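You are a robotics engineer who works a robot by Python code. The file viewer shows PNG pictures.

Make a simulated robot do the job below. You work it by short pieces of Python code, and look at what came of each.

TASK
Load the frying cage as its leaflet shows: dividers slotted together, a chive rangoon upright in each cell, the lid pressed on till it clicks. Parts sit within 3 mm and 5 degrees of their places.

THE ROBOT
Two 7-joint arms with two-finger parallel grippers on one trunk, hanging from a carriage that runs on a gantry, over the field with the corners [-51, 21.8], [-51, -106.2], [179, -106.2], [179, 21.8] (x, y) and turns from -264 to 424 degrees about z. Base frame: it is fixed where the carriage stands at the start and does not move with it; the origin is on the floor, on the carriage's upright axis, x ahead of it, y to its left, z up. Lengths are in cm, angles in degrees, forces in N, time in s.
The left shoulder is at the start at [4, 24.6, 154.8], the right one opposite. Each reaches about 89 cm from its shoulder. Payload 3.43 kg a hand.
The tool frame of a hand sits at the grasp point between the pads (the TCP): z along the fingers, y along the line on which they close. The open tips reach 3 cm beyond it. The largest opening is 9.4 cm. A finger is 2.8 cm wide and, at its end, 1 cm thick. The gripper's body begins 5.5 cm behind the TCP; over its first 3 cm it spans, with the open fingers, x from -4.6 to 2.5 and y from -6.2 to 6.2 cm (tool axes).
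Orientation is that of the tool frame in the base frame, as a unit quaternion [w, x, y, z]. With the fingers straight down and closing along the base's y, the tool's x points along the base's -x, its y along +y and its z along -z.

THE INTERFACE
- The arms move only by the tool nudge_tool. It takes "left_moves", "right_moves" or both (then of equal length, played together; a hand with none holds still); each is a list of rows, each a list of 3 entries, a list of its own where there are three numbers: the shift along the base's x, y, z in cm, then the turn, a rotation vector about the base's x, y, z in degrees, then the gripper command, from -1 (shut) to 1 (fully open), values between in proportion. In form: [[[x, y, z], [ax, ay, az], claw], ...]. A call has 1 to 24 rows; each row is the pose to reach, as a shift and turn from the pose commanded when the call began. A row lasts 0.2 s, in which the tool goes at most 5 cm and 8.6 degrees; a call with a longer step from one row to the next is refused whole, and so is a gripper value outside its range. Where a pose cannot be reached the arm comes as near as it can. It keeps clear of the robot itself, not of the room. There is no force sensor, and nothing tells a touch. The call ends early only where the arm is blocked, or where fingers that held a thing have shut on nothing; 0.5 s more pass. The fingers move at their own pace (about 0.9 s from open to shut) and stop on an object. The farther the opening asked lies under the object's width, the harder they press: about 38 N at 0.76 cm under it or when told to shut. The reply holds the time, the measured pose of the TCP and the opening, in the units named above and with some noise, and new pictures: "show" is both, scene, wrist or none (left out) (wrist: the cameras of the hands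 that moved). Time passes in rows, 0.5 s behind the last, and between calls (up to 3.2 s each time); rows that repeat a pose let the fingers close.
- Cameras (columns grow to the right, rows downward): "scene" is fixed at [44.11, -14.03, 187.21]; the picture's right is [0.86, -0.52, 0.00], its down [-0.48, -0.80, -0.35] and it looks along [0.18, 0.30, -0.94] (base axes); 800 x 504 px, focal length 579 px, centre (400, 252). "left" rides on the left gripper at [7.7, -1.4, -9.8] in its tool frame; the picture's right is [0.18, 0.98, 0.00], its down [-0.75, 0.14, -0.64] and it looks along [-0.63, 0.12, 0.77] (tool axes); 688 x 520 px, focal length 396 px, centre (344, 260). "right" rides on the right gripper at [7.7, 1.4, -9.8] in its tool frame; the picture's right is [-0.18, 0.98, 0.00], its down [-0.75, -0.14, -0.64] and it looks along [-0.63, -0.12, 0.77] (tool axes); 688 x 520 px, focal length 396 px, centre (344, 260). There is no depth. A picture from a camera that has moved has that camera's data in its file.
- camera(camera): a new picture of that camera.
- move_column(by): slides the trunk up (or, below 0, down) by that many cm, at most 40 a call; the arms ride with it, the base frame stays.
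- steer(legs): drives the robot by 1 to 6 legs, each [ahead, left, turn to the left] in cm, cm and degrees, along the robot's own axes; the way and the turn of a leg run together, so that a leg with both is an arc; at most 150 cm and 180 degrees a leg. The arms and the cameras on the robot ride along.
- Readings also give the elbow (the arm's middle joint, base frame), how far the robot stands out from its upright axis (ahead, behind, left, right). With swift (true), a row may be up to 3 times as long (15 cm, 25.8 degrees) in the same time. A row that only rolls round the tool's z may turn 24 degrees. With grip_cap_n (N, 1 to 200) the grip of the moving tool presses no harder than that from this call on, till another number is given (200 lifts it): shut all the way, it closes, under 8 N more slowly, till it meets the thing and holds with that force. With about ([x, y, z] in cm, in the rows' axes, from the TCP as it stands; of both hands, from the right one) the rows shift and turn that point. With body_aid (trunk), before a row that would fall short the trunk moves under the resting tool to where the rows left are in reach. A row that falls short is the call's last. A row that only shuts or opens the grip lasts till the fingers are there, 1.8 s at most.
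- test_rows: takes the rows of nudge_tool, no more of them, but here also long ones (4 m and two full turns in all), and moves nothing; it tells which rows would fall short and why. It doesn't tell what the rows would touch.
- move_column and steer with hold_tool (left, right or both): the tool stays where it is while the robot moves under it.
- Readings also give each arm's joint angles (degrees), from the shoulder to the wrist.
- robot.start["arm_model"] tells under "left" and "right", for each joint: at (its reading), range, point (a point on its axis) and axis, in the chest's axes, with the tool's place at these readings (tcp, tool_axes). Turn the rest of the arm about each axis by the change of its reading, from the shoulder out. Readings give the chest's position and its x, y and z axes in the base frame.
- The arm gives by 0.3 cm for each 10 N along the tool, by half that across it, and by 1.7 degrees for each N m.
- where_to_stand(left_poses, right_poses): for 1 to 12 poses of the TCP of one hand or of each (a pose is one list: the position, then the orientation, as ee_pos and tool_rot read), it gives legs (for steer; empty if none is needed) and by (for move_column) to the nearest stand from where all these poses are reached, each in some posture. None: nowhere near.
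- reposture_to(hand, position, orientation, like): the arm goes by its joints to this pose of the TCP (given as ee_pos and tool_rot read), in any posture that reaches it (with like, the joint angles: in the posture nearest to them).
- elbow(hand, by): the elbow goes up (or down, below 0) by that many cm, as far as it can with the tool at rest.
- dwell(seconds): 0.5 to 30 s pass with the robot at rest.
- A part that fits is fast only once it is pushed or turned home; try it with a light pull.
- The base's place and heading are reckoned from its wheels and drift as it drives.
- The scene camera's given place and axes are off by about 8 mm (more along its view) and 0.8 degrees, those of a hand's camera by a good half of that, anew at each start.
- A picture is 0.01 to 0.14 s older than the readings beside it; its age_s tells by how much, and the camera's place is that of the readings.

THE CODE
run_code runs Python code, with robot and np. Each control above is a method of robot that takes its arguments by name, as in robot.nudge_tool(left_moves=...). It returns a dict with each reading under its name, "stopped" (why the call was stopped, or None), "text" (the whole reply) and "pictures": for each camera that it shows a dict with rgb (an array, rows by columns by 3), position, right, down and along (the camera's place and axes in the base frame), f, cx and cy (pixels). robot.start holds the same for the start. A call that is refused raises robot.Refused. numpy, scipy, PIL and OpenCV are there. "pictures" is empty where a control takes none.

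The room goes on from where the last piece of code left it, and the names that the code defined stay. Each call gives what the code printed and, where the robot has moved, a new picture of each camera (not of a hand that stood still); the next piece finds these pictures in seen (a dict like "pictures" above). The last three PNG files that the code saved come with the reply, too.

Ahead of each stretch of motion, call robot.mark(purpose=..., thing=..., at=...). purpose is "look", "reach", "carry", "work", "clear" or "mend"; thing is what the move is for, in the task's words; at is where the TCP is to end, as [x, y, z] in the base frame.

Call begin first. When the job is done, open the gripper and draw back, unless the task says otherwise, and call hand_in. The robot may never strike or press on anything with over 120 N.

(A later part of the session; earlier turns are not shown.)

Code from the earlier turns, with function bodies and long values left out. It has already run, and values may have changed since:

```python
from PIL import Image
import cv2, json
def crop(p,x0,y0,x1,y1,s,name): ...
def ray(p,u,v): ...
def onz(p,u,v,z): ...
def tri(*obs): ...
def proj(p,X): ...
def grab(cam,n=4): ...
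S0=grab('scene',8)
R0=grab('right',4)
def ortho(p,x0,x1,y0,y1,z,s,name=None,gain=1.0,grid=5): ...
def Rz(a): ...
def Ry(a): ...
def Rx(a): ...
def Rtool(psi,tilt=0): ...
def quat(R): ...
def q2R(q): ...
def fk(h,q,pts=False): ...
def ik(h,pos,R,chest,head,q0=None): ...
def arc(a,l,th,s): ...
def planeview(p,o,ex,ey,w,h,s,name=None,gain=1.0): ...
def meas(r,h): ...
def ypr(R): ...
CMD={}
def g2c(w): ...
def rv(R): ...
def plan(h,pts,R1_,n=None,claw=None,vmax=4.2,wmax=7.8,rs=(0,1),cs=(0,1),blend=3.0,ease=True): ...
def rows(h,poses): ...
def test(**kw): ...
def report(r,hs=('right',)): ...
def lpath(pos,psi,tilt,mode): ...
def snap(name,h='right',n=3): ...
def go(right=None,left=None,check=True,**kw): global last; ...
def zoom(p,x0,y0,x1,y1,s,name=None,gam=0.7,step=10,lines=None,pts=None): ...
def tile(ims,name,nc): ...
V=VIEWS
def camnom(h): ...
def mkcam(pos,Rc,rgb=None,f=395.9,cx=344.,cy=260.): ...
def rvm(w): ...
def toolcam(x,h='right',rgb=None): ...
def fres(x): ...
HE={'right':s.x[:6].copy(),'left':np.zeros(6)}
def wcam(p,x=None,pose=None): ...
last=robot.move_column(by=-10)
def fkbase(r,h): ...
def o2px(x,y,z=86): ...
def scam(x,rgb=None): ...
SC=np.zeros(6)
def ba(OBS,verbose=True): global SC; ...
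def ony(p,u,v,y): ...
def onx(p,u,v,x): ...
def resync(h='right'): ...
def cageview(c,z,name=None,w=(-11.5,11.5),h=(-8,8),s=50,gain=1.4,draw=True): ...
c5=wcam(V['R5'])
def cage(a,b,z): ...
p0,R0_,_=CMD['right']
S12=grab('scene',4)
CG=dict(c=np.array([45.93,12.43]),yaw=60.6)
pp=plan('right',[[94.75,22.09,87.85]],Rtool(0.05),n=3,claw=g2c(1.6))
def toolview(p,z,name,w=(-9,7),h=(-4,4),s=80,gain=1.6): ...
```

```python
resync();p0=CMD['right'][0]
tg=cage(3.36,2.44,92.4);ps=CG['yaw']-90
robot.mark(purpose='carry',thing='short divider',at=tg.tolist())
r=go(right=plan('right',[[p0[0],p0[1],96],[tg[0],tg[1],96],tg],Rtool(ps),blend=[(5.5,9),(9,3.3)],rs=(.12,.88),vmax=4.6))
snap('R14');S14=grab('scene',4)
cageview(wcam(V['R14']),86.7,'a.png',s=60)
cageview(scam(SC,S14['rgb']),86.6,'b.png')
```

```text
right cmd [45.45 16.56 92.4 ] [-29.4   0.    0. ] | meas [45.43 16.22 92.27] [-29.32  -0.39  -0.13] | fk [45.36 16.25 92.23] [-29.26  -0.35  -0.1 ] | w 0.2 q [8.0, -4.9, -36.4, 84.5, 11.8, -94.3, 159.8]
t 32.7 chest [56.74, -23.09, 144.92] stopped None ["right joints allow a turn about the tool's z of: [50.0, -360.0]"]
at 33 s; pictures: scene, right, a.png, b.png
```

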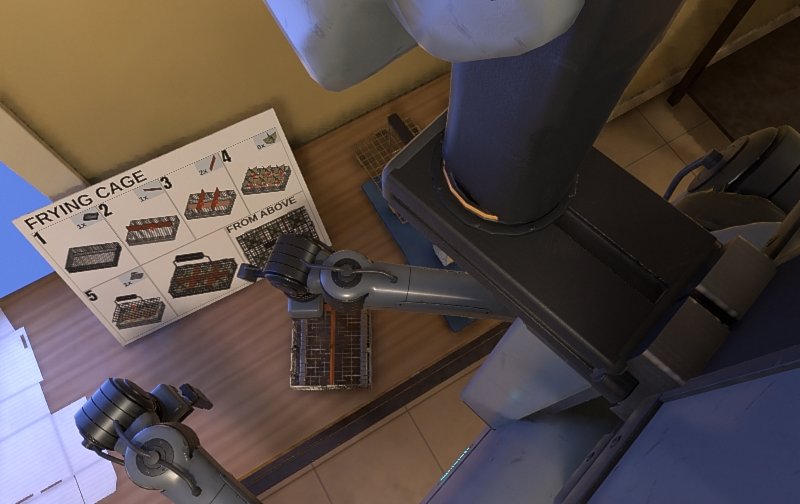

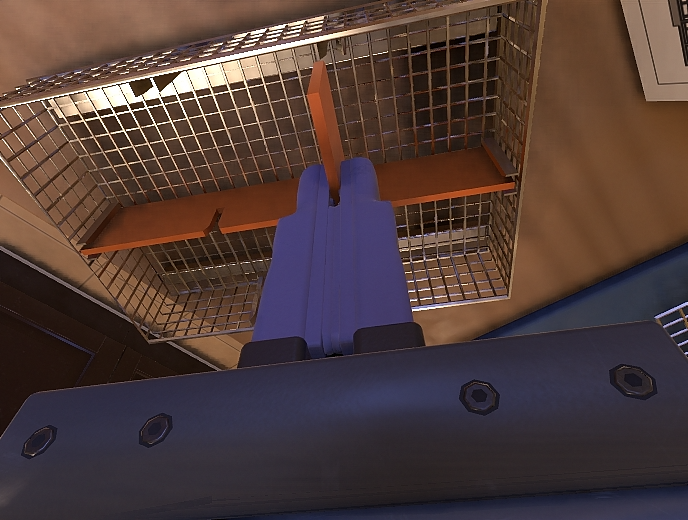

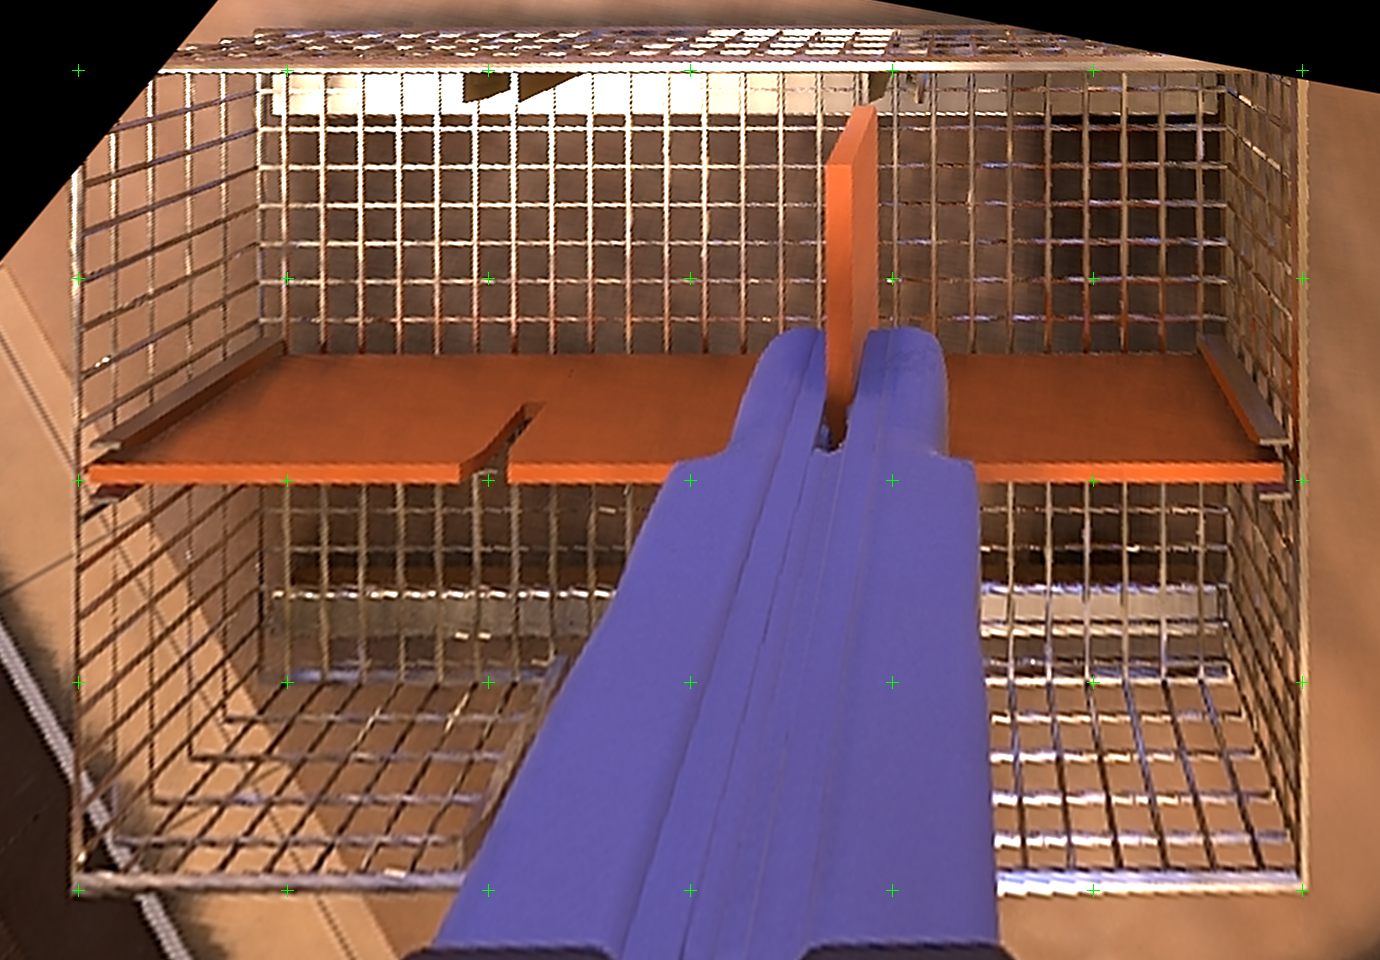

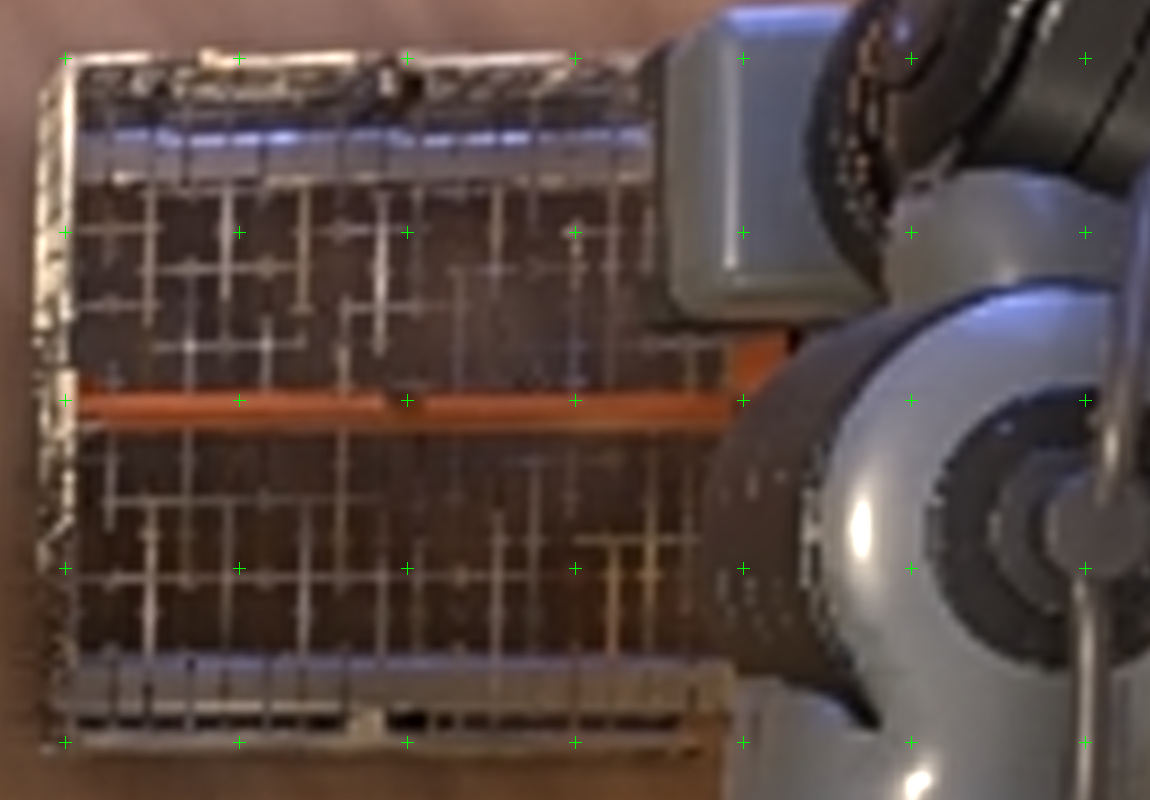

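```python
def ab(p): return Rz(-CG['yaw'])[:2,:2]@(np.array(p)[:2]-CG['c'])
def psync(g=.7,h='right'):
    p,R=fkbase(last,h);CMD[h][0]=CMD[h][0]+g*(p-CMD[h][0]);CMD[h][1]=rvm(g*rv(R@CMD[h][1].T))@CMD[h][1]
CG=dict(c=cage(0,.1,0)[:2],yaw=60.65)
psync(.7);print(ab(fkbase(last,'right')[0]))
robot.mark(purpose='carry',thing='short divider',at=cage(3.32,2.44,87.8).tolist())
r=go(right=plan('right',[cage(3.32,2.44,92.0),cage(3.32,2.44,91.1)],Rtool(CG['yaw']-90),n=3,rs=(0,.3),blend=.2))
snap('R15');print(ab(fkbase(last,'right')[0]))
cageview(wcam(V['R15']),86.7,'a.png',s=60);
```

```text
[3.05 2.27]
right cmd [45.34 16.57 91.1 ] [-29.35   0.     0.  ] | meas [45.35 16.61 91.24] [-29.66  -0.11   0.03] | fk [45.4  16.6  91.15] [-29.51  -0.18  -0.04] | w 0.2 q [8.1, -5.3, -35.7, 82.4, 11.8, -92.3, 159.4]
t 33.6 chest [56.74, -23.09, 144.92] stopped None ["right joints allow a turn about the tool's z of: [40.0, -360.0]"]
[3.37 2.41]
at 34 s; pictures: scene, right, a.png
```

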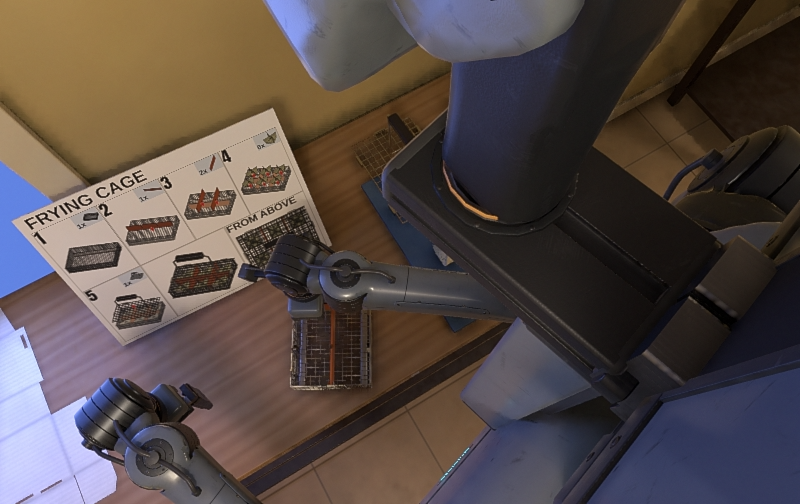

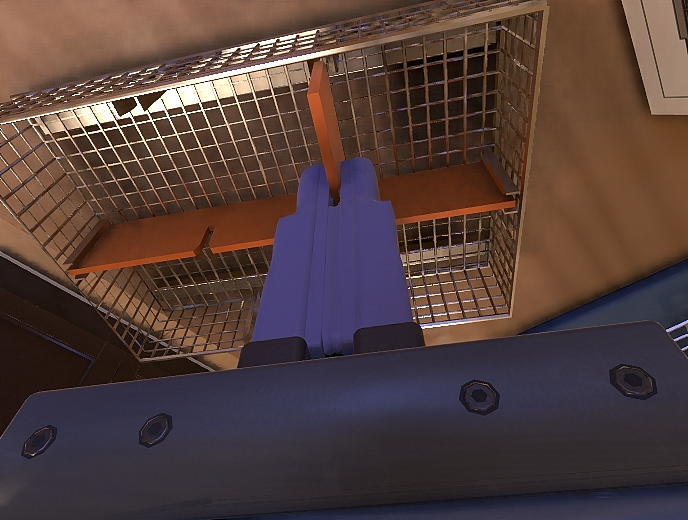

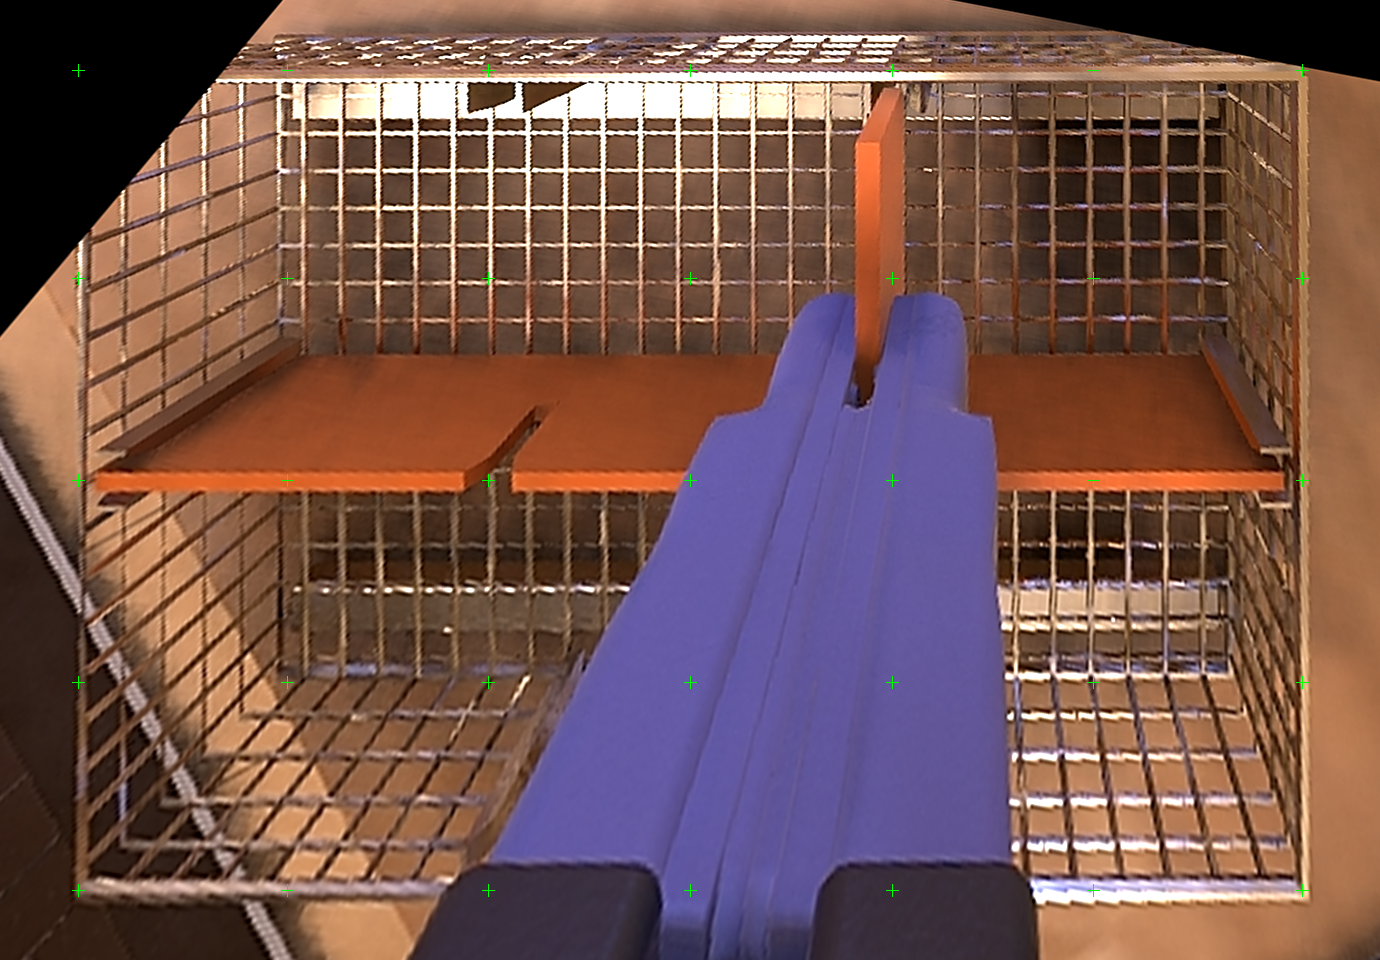

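```python
robot.mark(purpose='work',thing='short divider',at=cage(3.33,2.44,87.6).tolist())
r=go(right=plan('right',[cage(3.31,2.44,87.55)],Rtool(CG['yaw']-90+.1),n=6))
snap('R16');print(ab(fkbase(last,'right')[0]))
cageview(wcam(V['R16']),86.6,'a.png',s=60);
```

```text
right cmd [45.34 16.56 87.55] [-29.25   0.     0.  ] | meas [45.24 16.71 87.78] [-29.43  -0.03  -0.11] | fk [45.27 16.76 87.79] [-29.5    0.05  -0.16] | w 0.2 q [8.2, -7.8, -35.1, 75.2, 21.5, -86.1, 149.5]
t 35.0 chest [56.75, -23.11, 144.94] stopped None ["right joints allow a turn about the tool's z of: [20.0, -360.0]"]
[3.45 2.59]
at 35 s; pictures: scene, right, a.png
```

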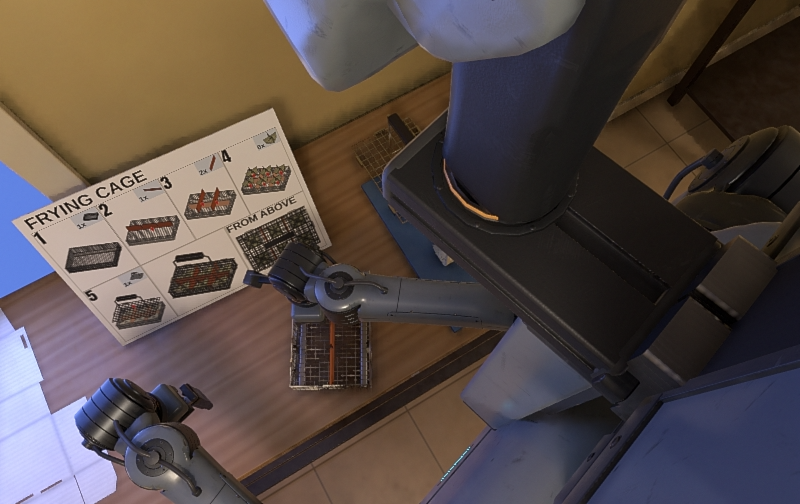

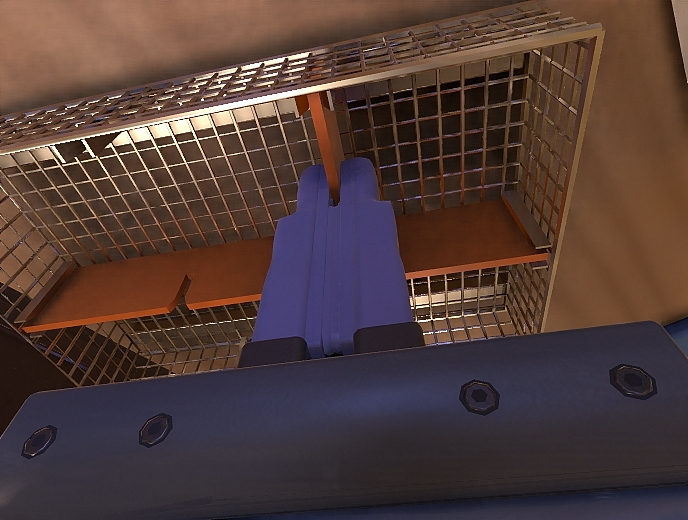

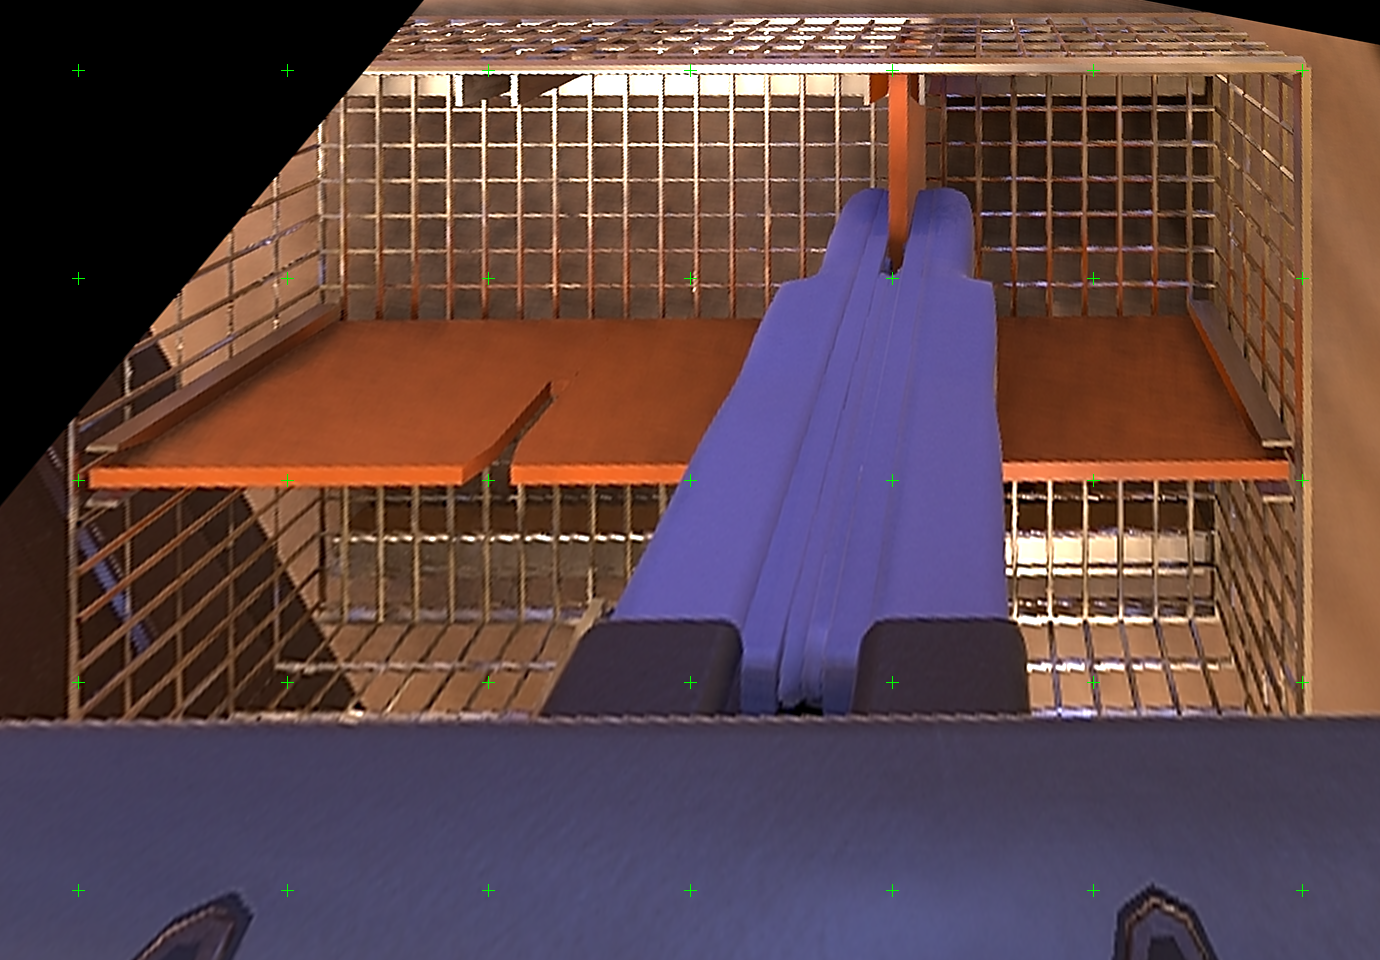

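```python
p0,R0_,_=CMD['right']
robot.mark(purpose='clear',thing='short divider',at=[float(p0[0]),float(p0[1]),87.6])
r=go(right=[(p0,R0_,g2c(2.2))])
snap('R17')
robot.mark(purpose='reach',thing='second short divider',at=[94.6,27.07,90.6])
r=go(right=plan('right',[[p0[0],p0[1],96],[80,21.5,96],[94.6,27.07,95.5],[94.6,27.07,90.6]],Rtool(0),blend=[(5,9),8,(7,4.5)],rs=(.1,.9),vmax=4.6))
snap('R18');S18=grab('scene',4)
cageview(wcam(V['R17']),86.6,'a.png',s=50)
cageview(scam(SC,S18['rgb']),86.6,'b.png')
ortho(wcam(V['R18']),88,106,22,32,86.6,70,'c.png',1.6,grid=1);
```

```text
right cmd [45.34 16.56 87.55] [-29.25   0.     0.  ] | meas [45.23 16.7  87.59] [-29.43   0.08  -0.14] | fk [45.27 16.83 87.64] [-29.47   0.17  -0.12] | w 2.18 q [8.2, -7.9, -34.9, 74.9, 21.4, -85.7, 149.4]
t 35.8 chest [56.73, -23.09, 144.92] stopped None ["right joints allow a turn about the tool's z of: [20.0, -360.0]"]
right cmd [94.6  27.07 90.6 ] [0. 0. 0.] | meas [94.66 27.31 90.74] [0.   0.11 0.23] | fk [94.55 27.24 90.55] [-0.09  0.13  0.13] | w 2.18 q [4.6, 3.3, 35.5, 86.3, 5.3, -91.9, 64.8]
t 39.5 chest [56.74, -23.08, 144.97] stopped None ["right joints allow a turn about the tool's z of: [180.0, -320.0]"]
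at 39 s; pictures: scene, right, a.png, b.png, c.png
```

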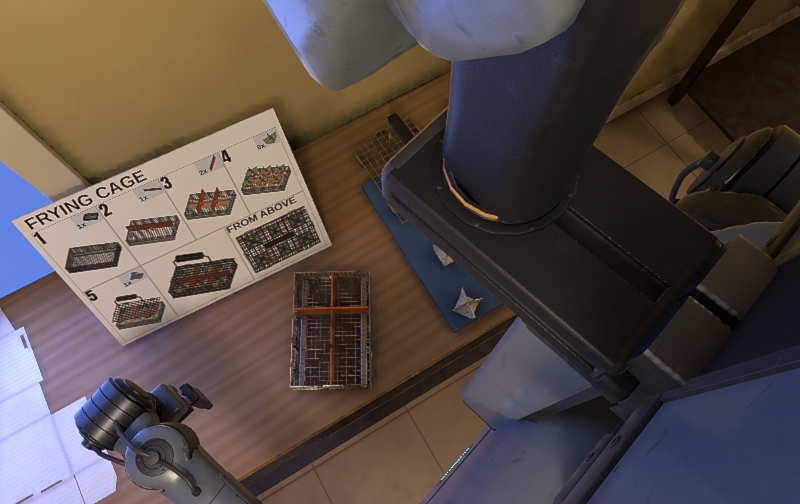

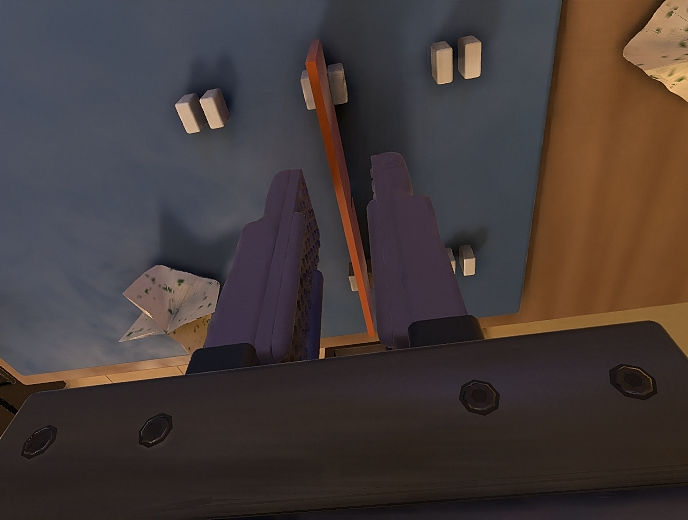

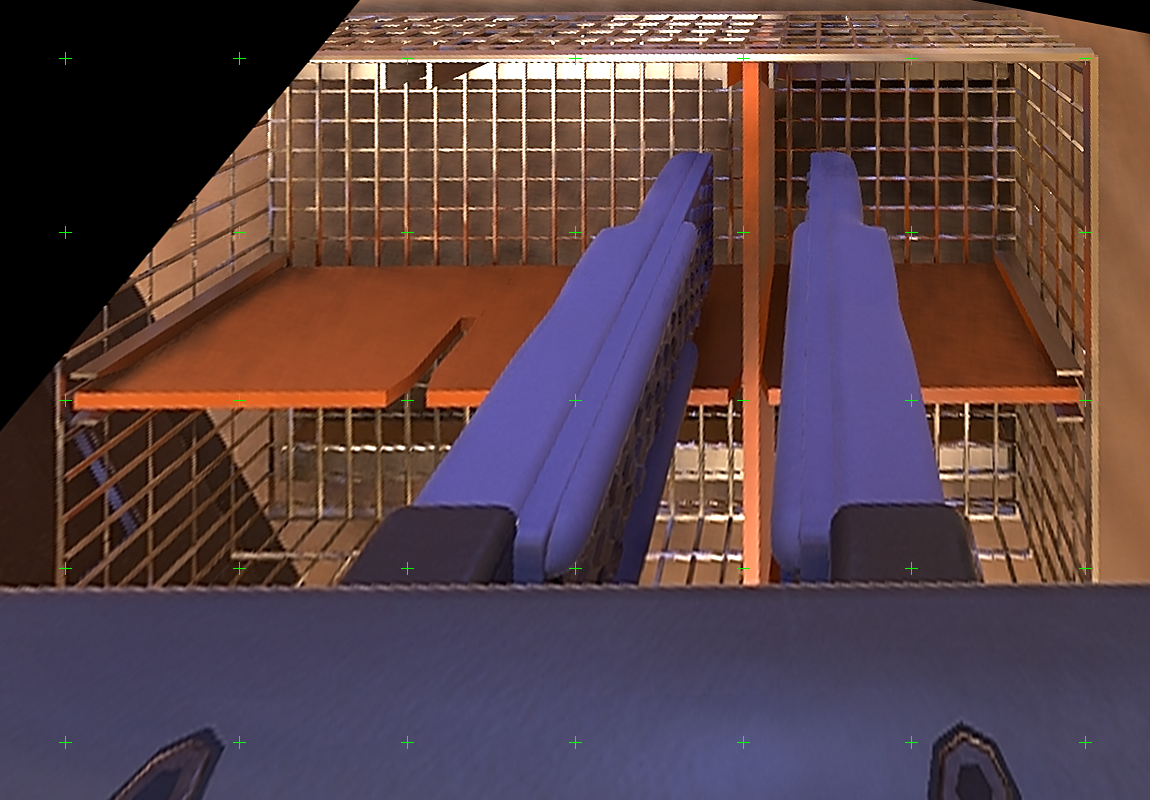

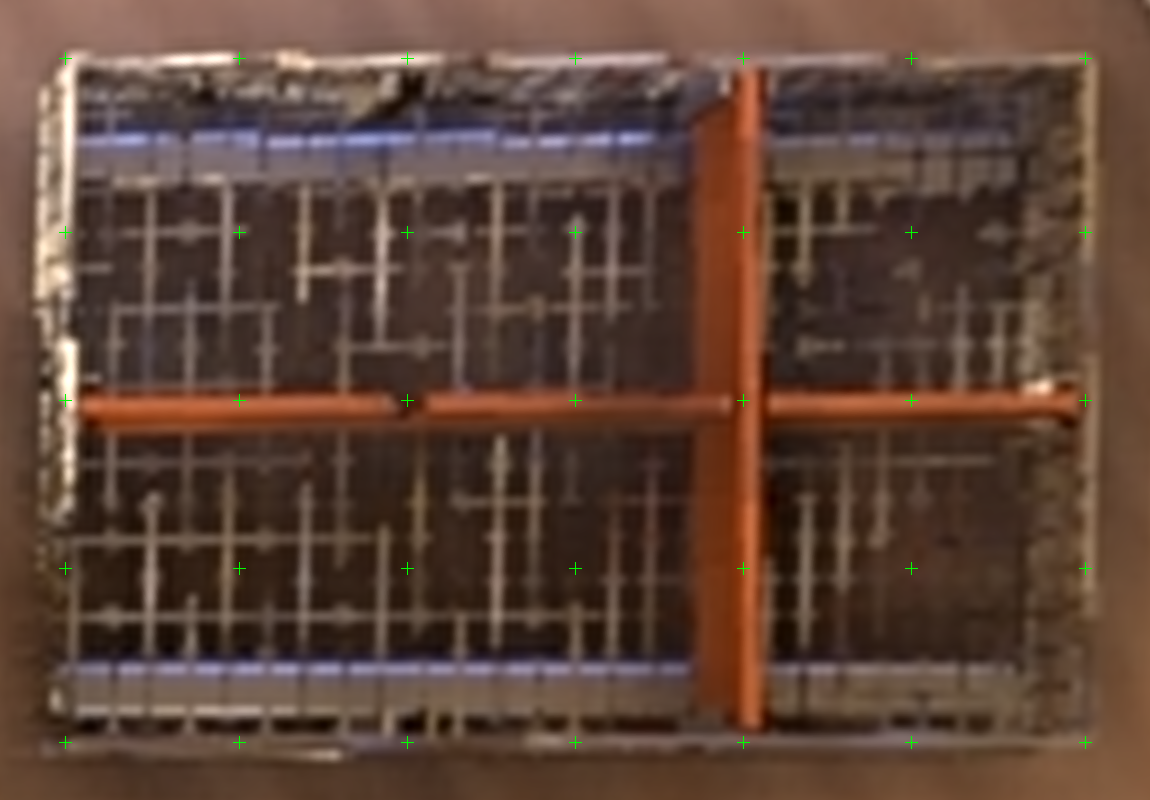

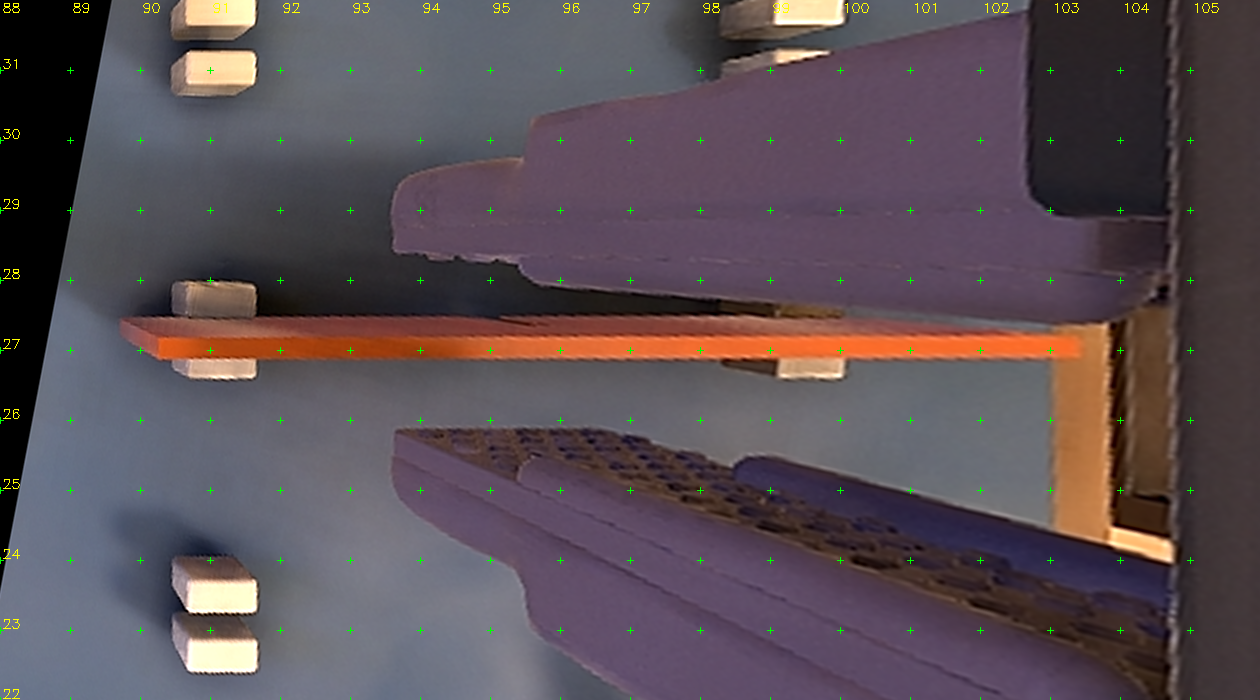

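```python
CG=dict(c=cage(.07,.05,0)[:2],yaw=60.85)
psync(.7)
robot.mark(purpose='reach',thing='second short divider',at=[94.55,27.04,87.8])
pp=plan('right',[[94.55,27.04,87.85]],Rtool(0.0),n=3,claw=g2c(1.6))
r=go(right=pp+[(pp[-1][0],pp[-1][1],-1)])
snap('R19');toolview(V['R19'],V['R19']['fk'][0][2]-86.6,'a.png')
assert 0.12<last['right_grip_width']<0.35
off=96.87-V['R19']['fk'][0][0];print(off)
p0=CMD['right'][0]
tg=cage(-3.36,off,92.5);ps=CG['yaw']-90
robot.mark(purpose='carry',thing='second short divider',at=tg.tolist())
r=go(right=plan('right',[[p0[0],p0[1],96],[80,19,96],[tg[0],tg[1],96],tg],Rtool(ps),blend=[(5.5,7),8,(9,3.3)],rs=(.12,.88),vmax=4.6))
snap('R20');print(ab(fkbase(last,'right')[0]))
cageview(wcam(V['R20']),86.7,'b.png',s=60);
```

```text
right cmd [94.55 27.04 87.85] [ 0.  0. -0.] | meas [94.65 27.04 87.92] [ 0.   -0.11 -0.11] | fk [94.76 27.18 87.92] [-0.1  -0.17  0.05] | w 0.15 q [5.0, 3.5, 35.7, 81.6, 5.4, -87.6, 64.5]
t 41.1 chest [56.73, -23.09, 144.97] stopped None ["right joints allow a turn about the tool's z of: [250.0, -360.0]"]
2.1055047118957475
right cmd [42.36 10.66 92.5 ] [-29.15   0.     0.  ] | meas [42.39 10.63 92.61] [-29.07  -0.25  -0.05] | fk [42.39 10.71 92.52] [-29.03  -0.23  -0.04] | w 0.15 q [7.1, -4.8, -47.7, 86.1, 24.3, -95.1, 158.3]
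t 44.7 chest [56.74, -23.09, 144.95] stopped None ["right joints allow a turn about the tool's z of: [40.0, -170.0]"]
[-3.29  2.11]
at 45 s; pictures: scene, right, a.png, b.png
```

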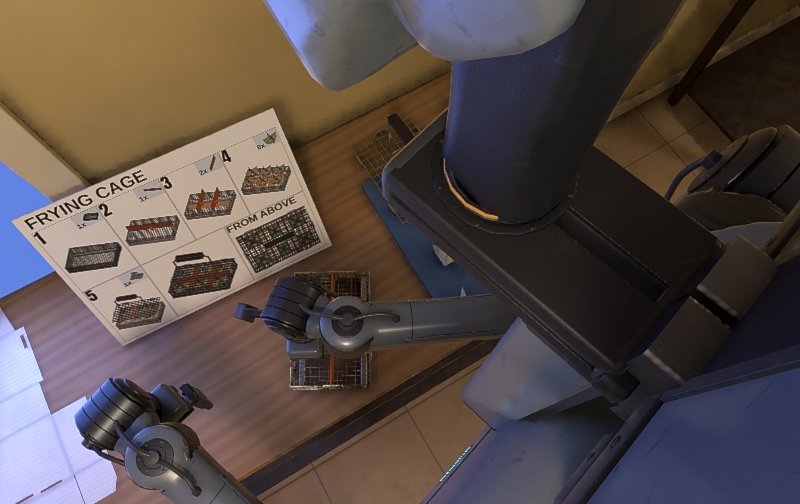

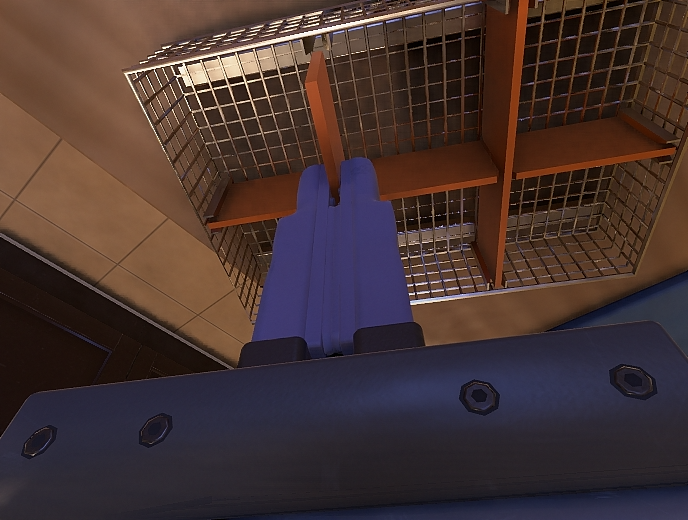

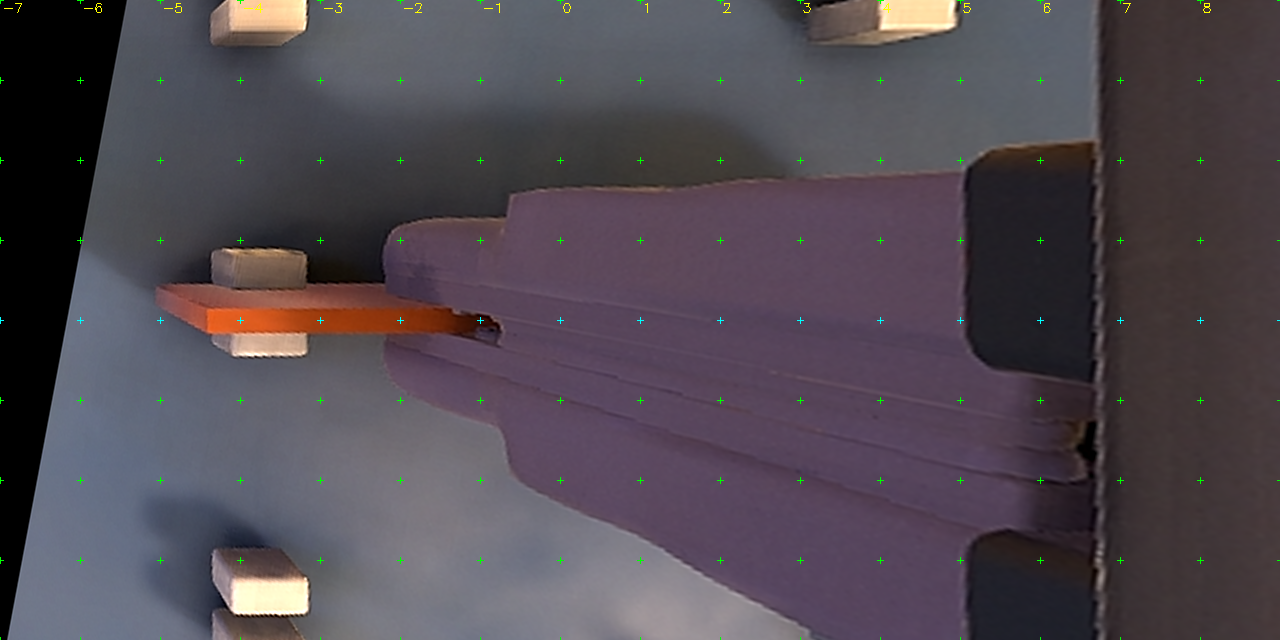

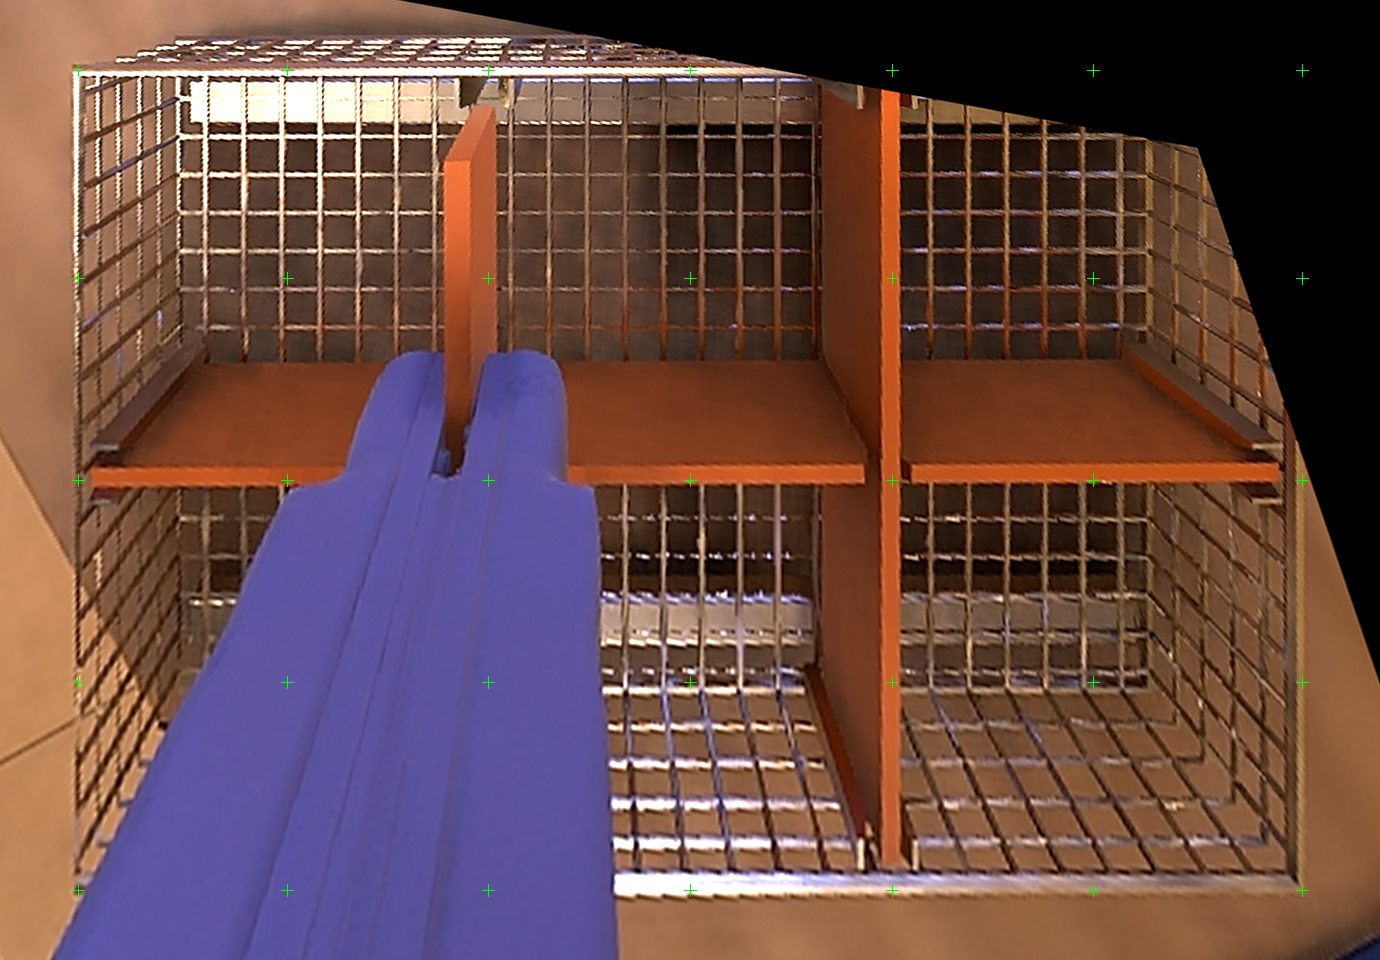

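```python
psync(.7)
robot.mark(purpose='work',thing='second short divider',at=cage(-3.38,2.2,87.65).tolist())
r=go(right=plan('right',[cage(-3.39,2.19,92.1),cage(-3.41,2.15,87.6)],Rtool(CG['yaw']-90),n=8,rs=(0,.15),blend=.2))
snap('R21');print(ab(fkbase(last,'right')[0]))
cageview(wcam(V['R21']),86.6,'a.png',s=60);
```

```text
right cmd [42.29 10.63 87.6 ] [-29.15   0.     0.  ] | meas [42.2  10.58 87.93] [-29.07  -0.14  -0.08] | fk [42.26 10.71 87.8 ] [-29.21  -0.15  -0.08] | w 0.15 q [5.7, -8.5, -45.1, 76.7, 30.6, -86.4, 150.0]
t 46.6 chest [56.77, -23.09, 144.85] stopped None ["right joints allow a turn about the tool's z of: [0.0, -360.0]"]
[-3.36  2.22]
at 47 s; pictures: scene, right, a.png
```

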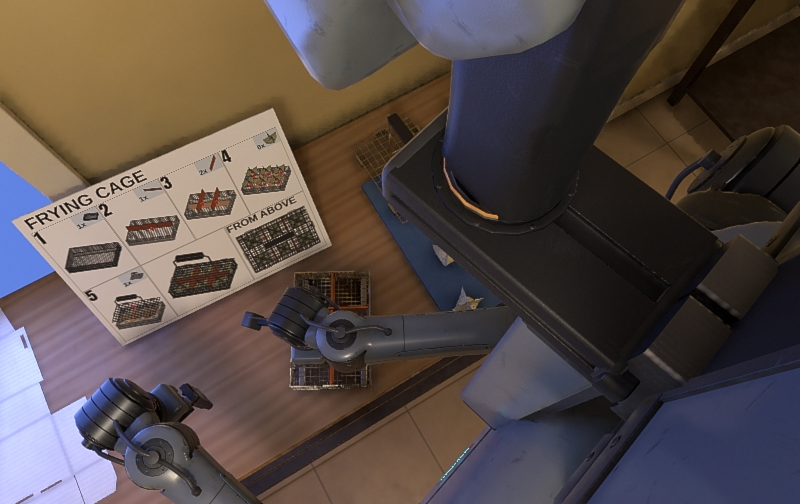

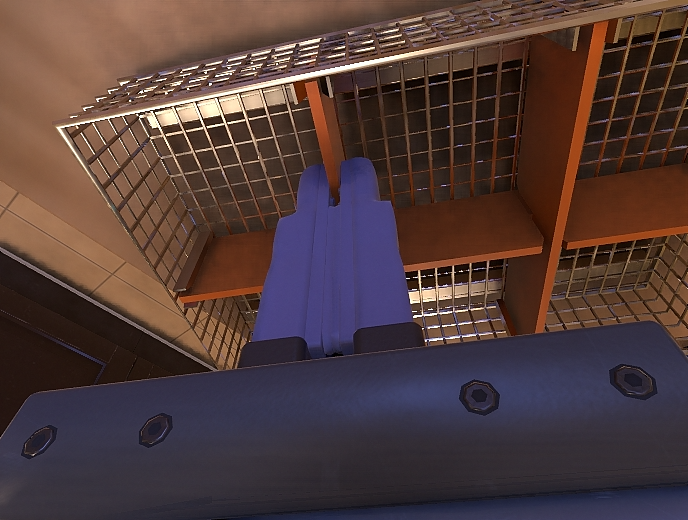

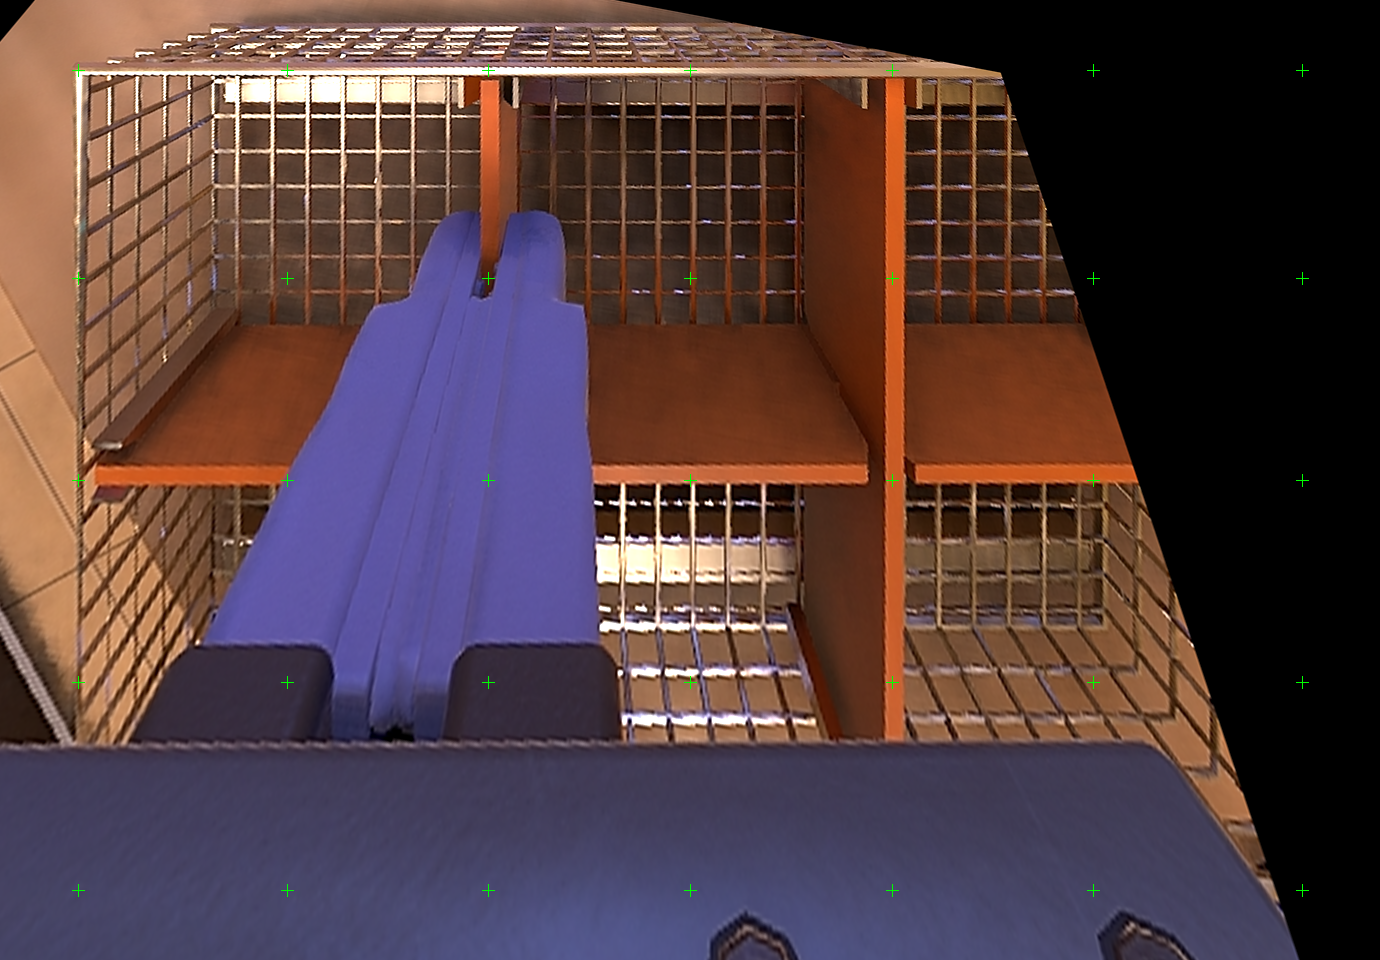

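```python
R0['hand']='right';R0['fk']=(np.array([53.02,-3.84,106.92]),Rtool(0));V['R0']=R0
sc0=scam(SC,S0['rgb'])
RG0={1:(71.7,14.6),2:(69.5,3.9),3:(85.3,3.1),4:(99,2.3),5:(101.8,16.5),6:(93,41.3)}
tile([ortho(sc0,x-5,x+5,y-5,y+5,86.2 if k!=6 else 85.3,45,gain=1.5,grid=1) for k,(x,y) in RG0.items()],'a.png',3)
tile([ortho(wcam(V[v]),RG0[k][0]-5,RG0[k][0]+5,RG0[k][1]-5,RG0[k][1]+5,86.2,45,gain=1.5,grid=1) for k,v in [(1,'R7'),(2,'R7'),(2,'R0'),(5,'R3'),(5,'R4'),(5,'R18')]],'b.png',3)
tile([zoom(V['R18'],115,255,225,365,6),zoom(V['R7'],65,265,175,375,6),zoom(V['R0'],405,170,515,280,6),zoom(V['R12'],0,240,110,350,6)],'c.png',2)
```

```text
at 47 s; pictures: a.png, b.png, c.png
```

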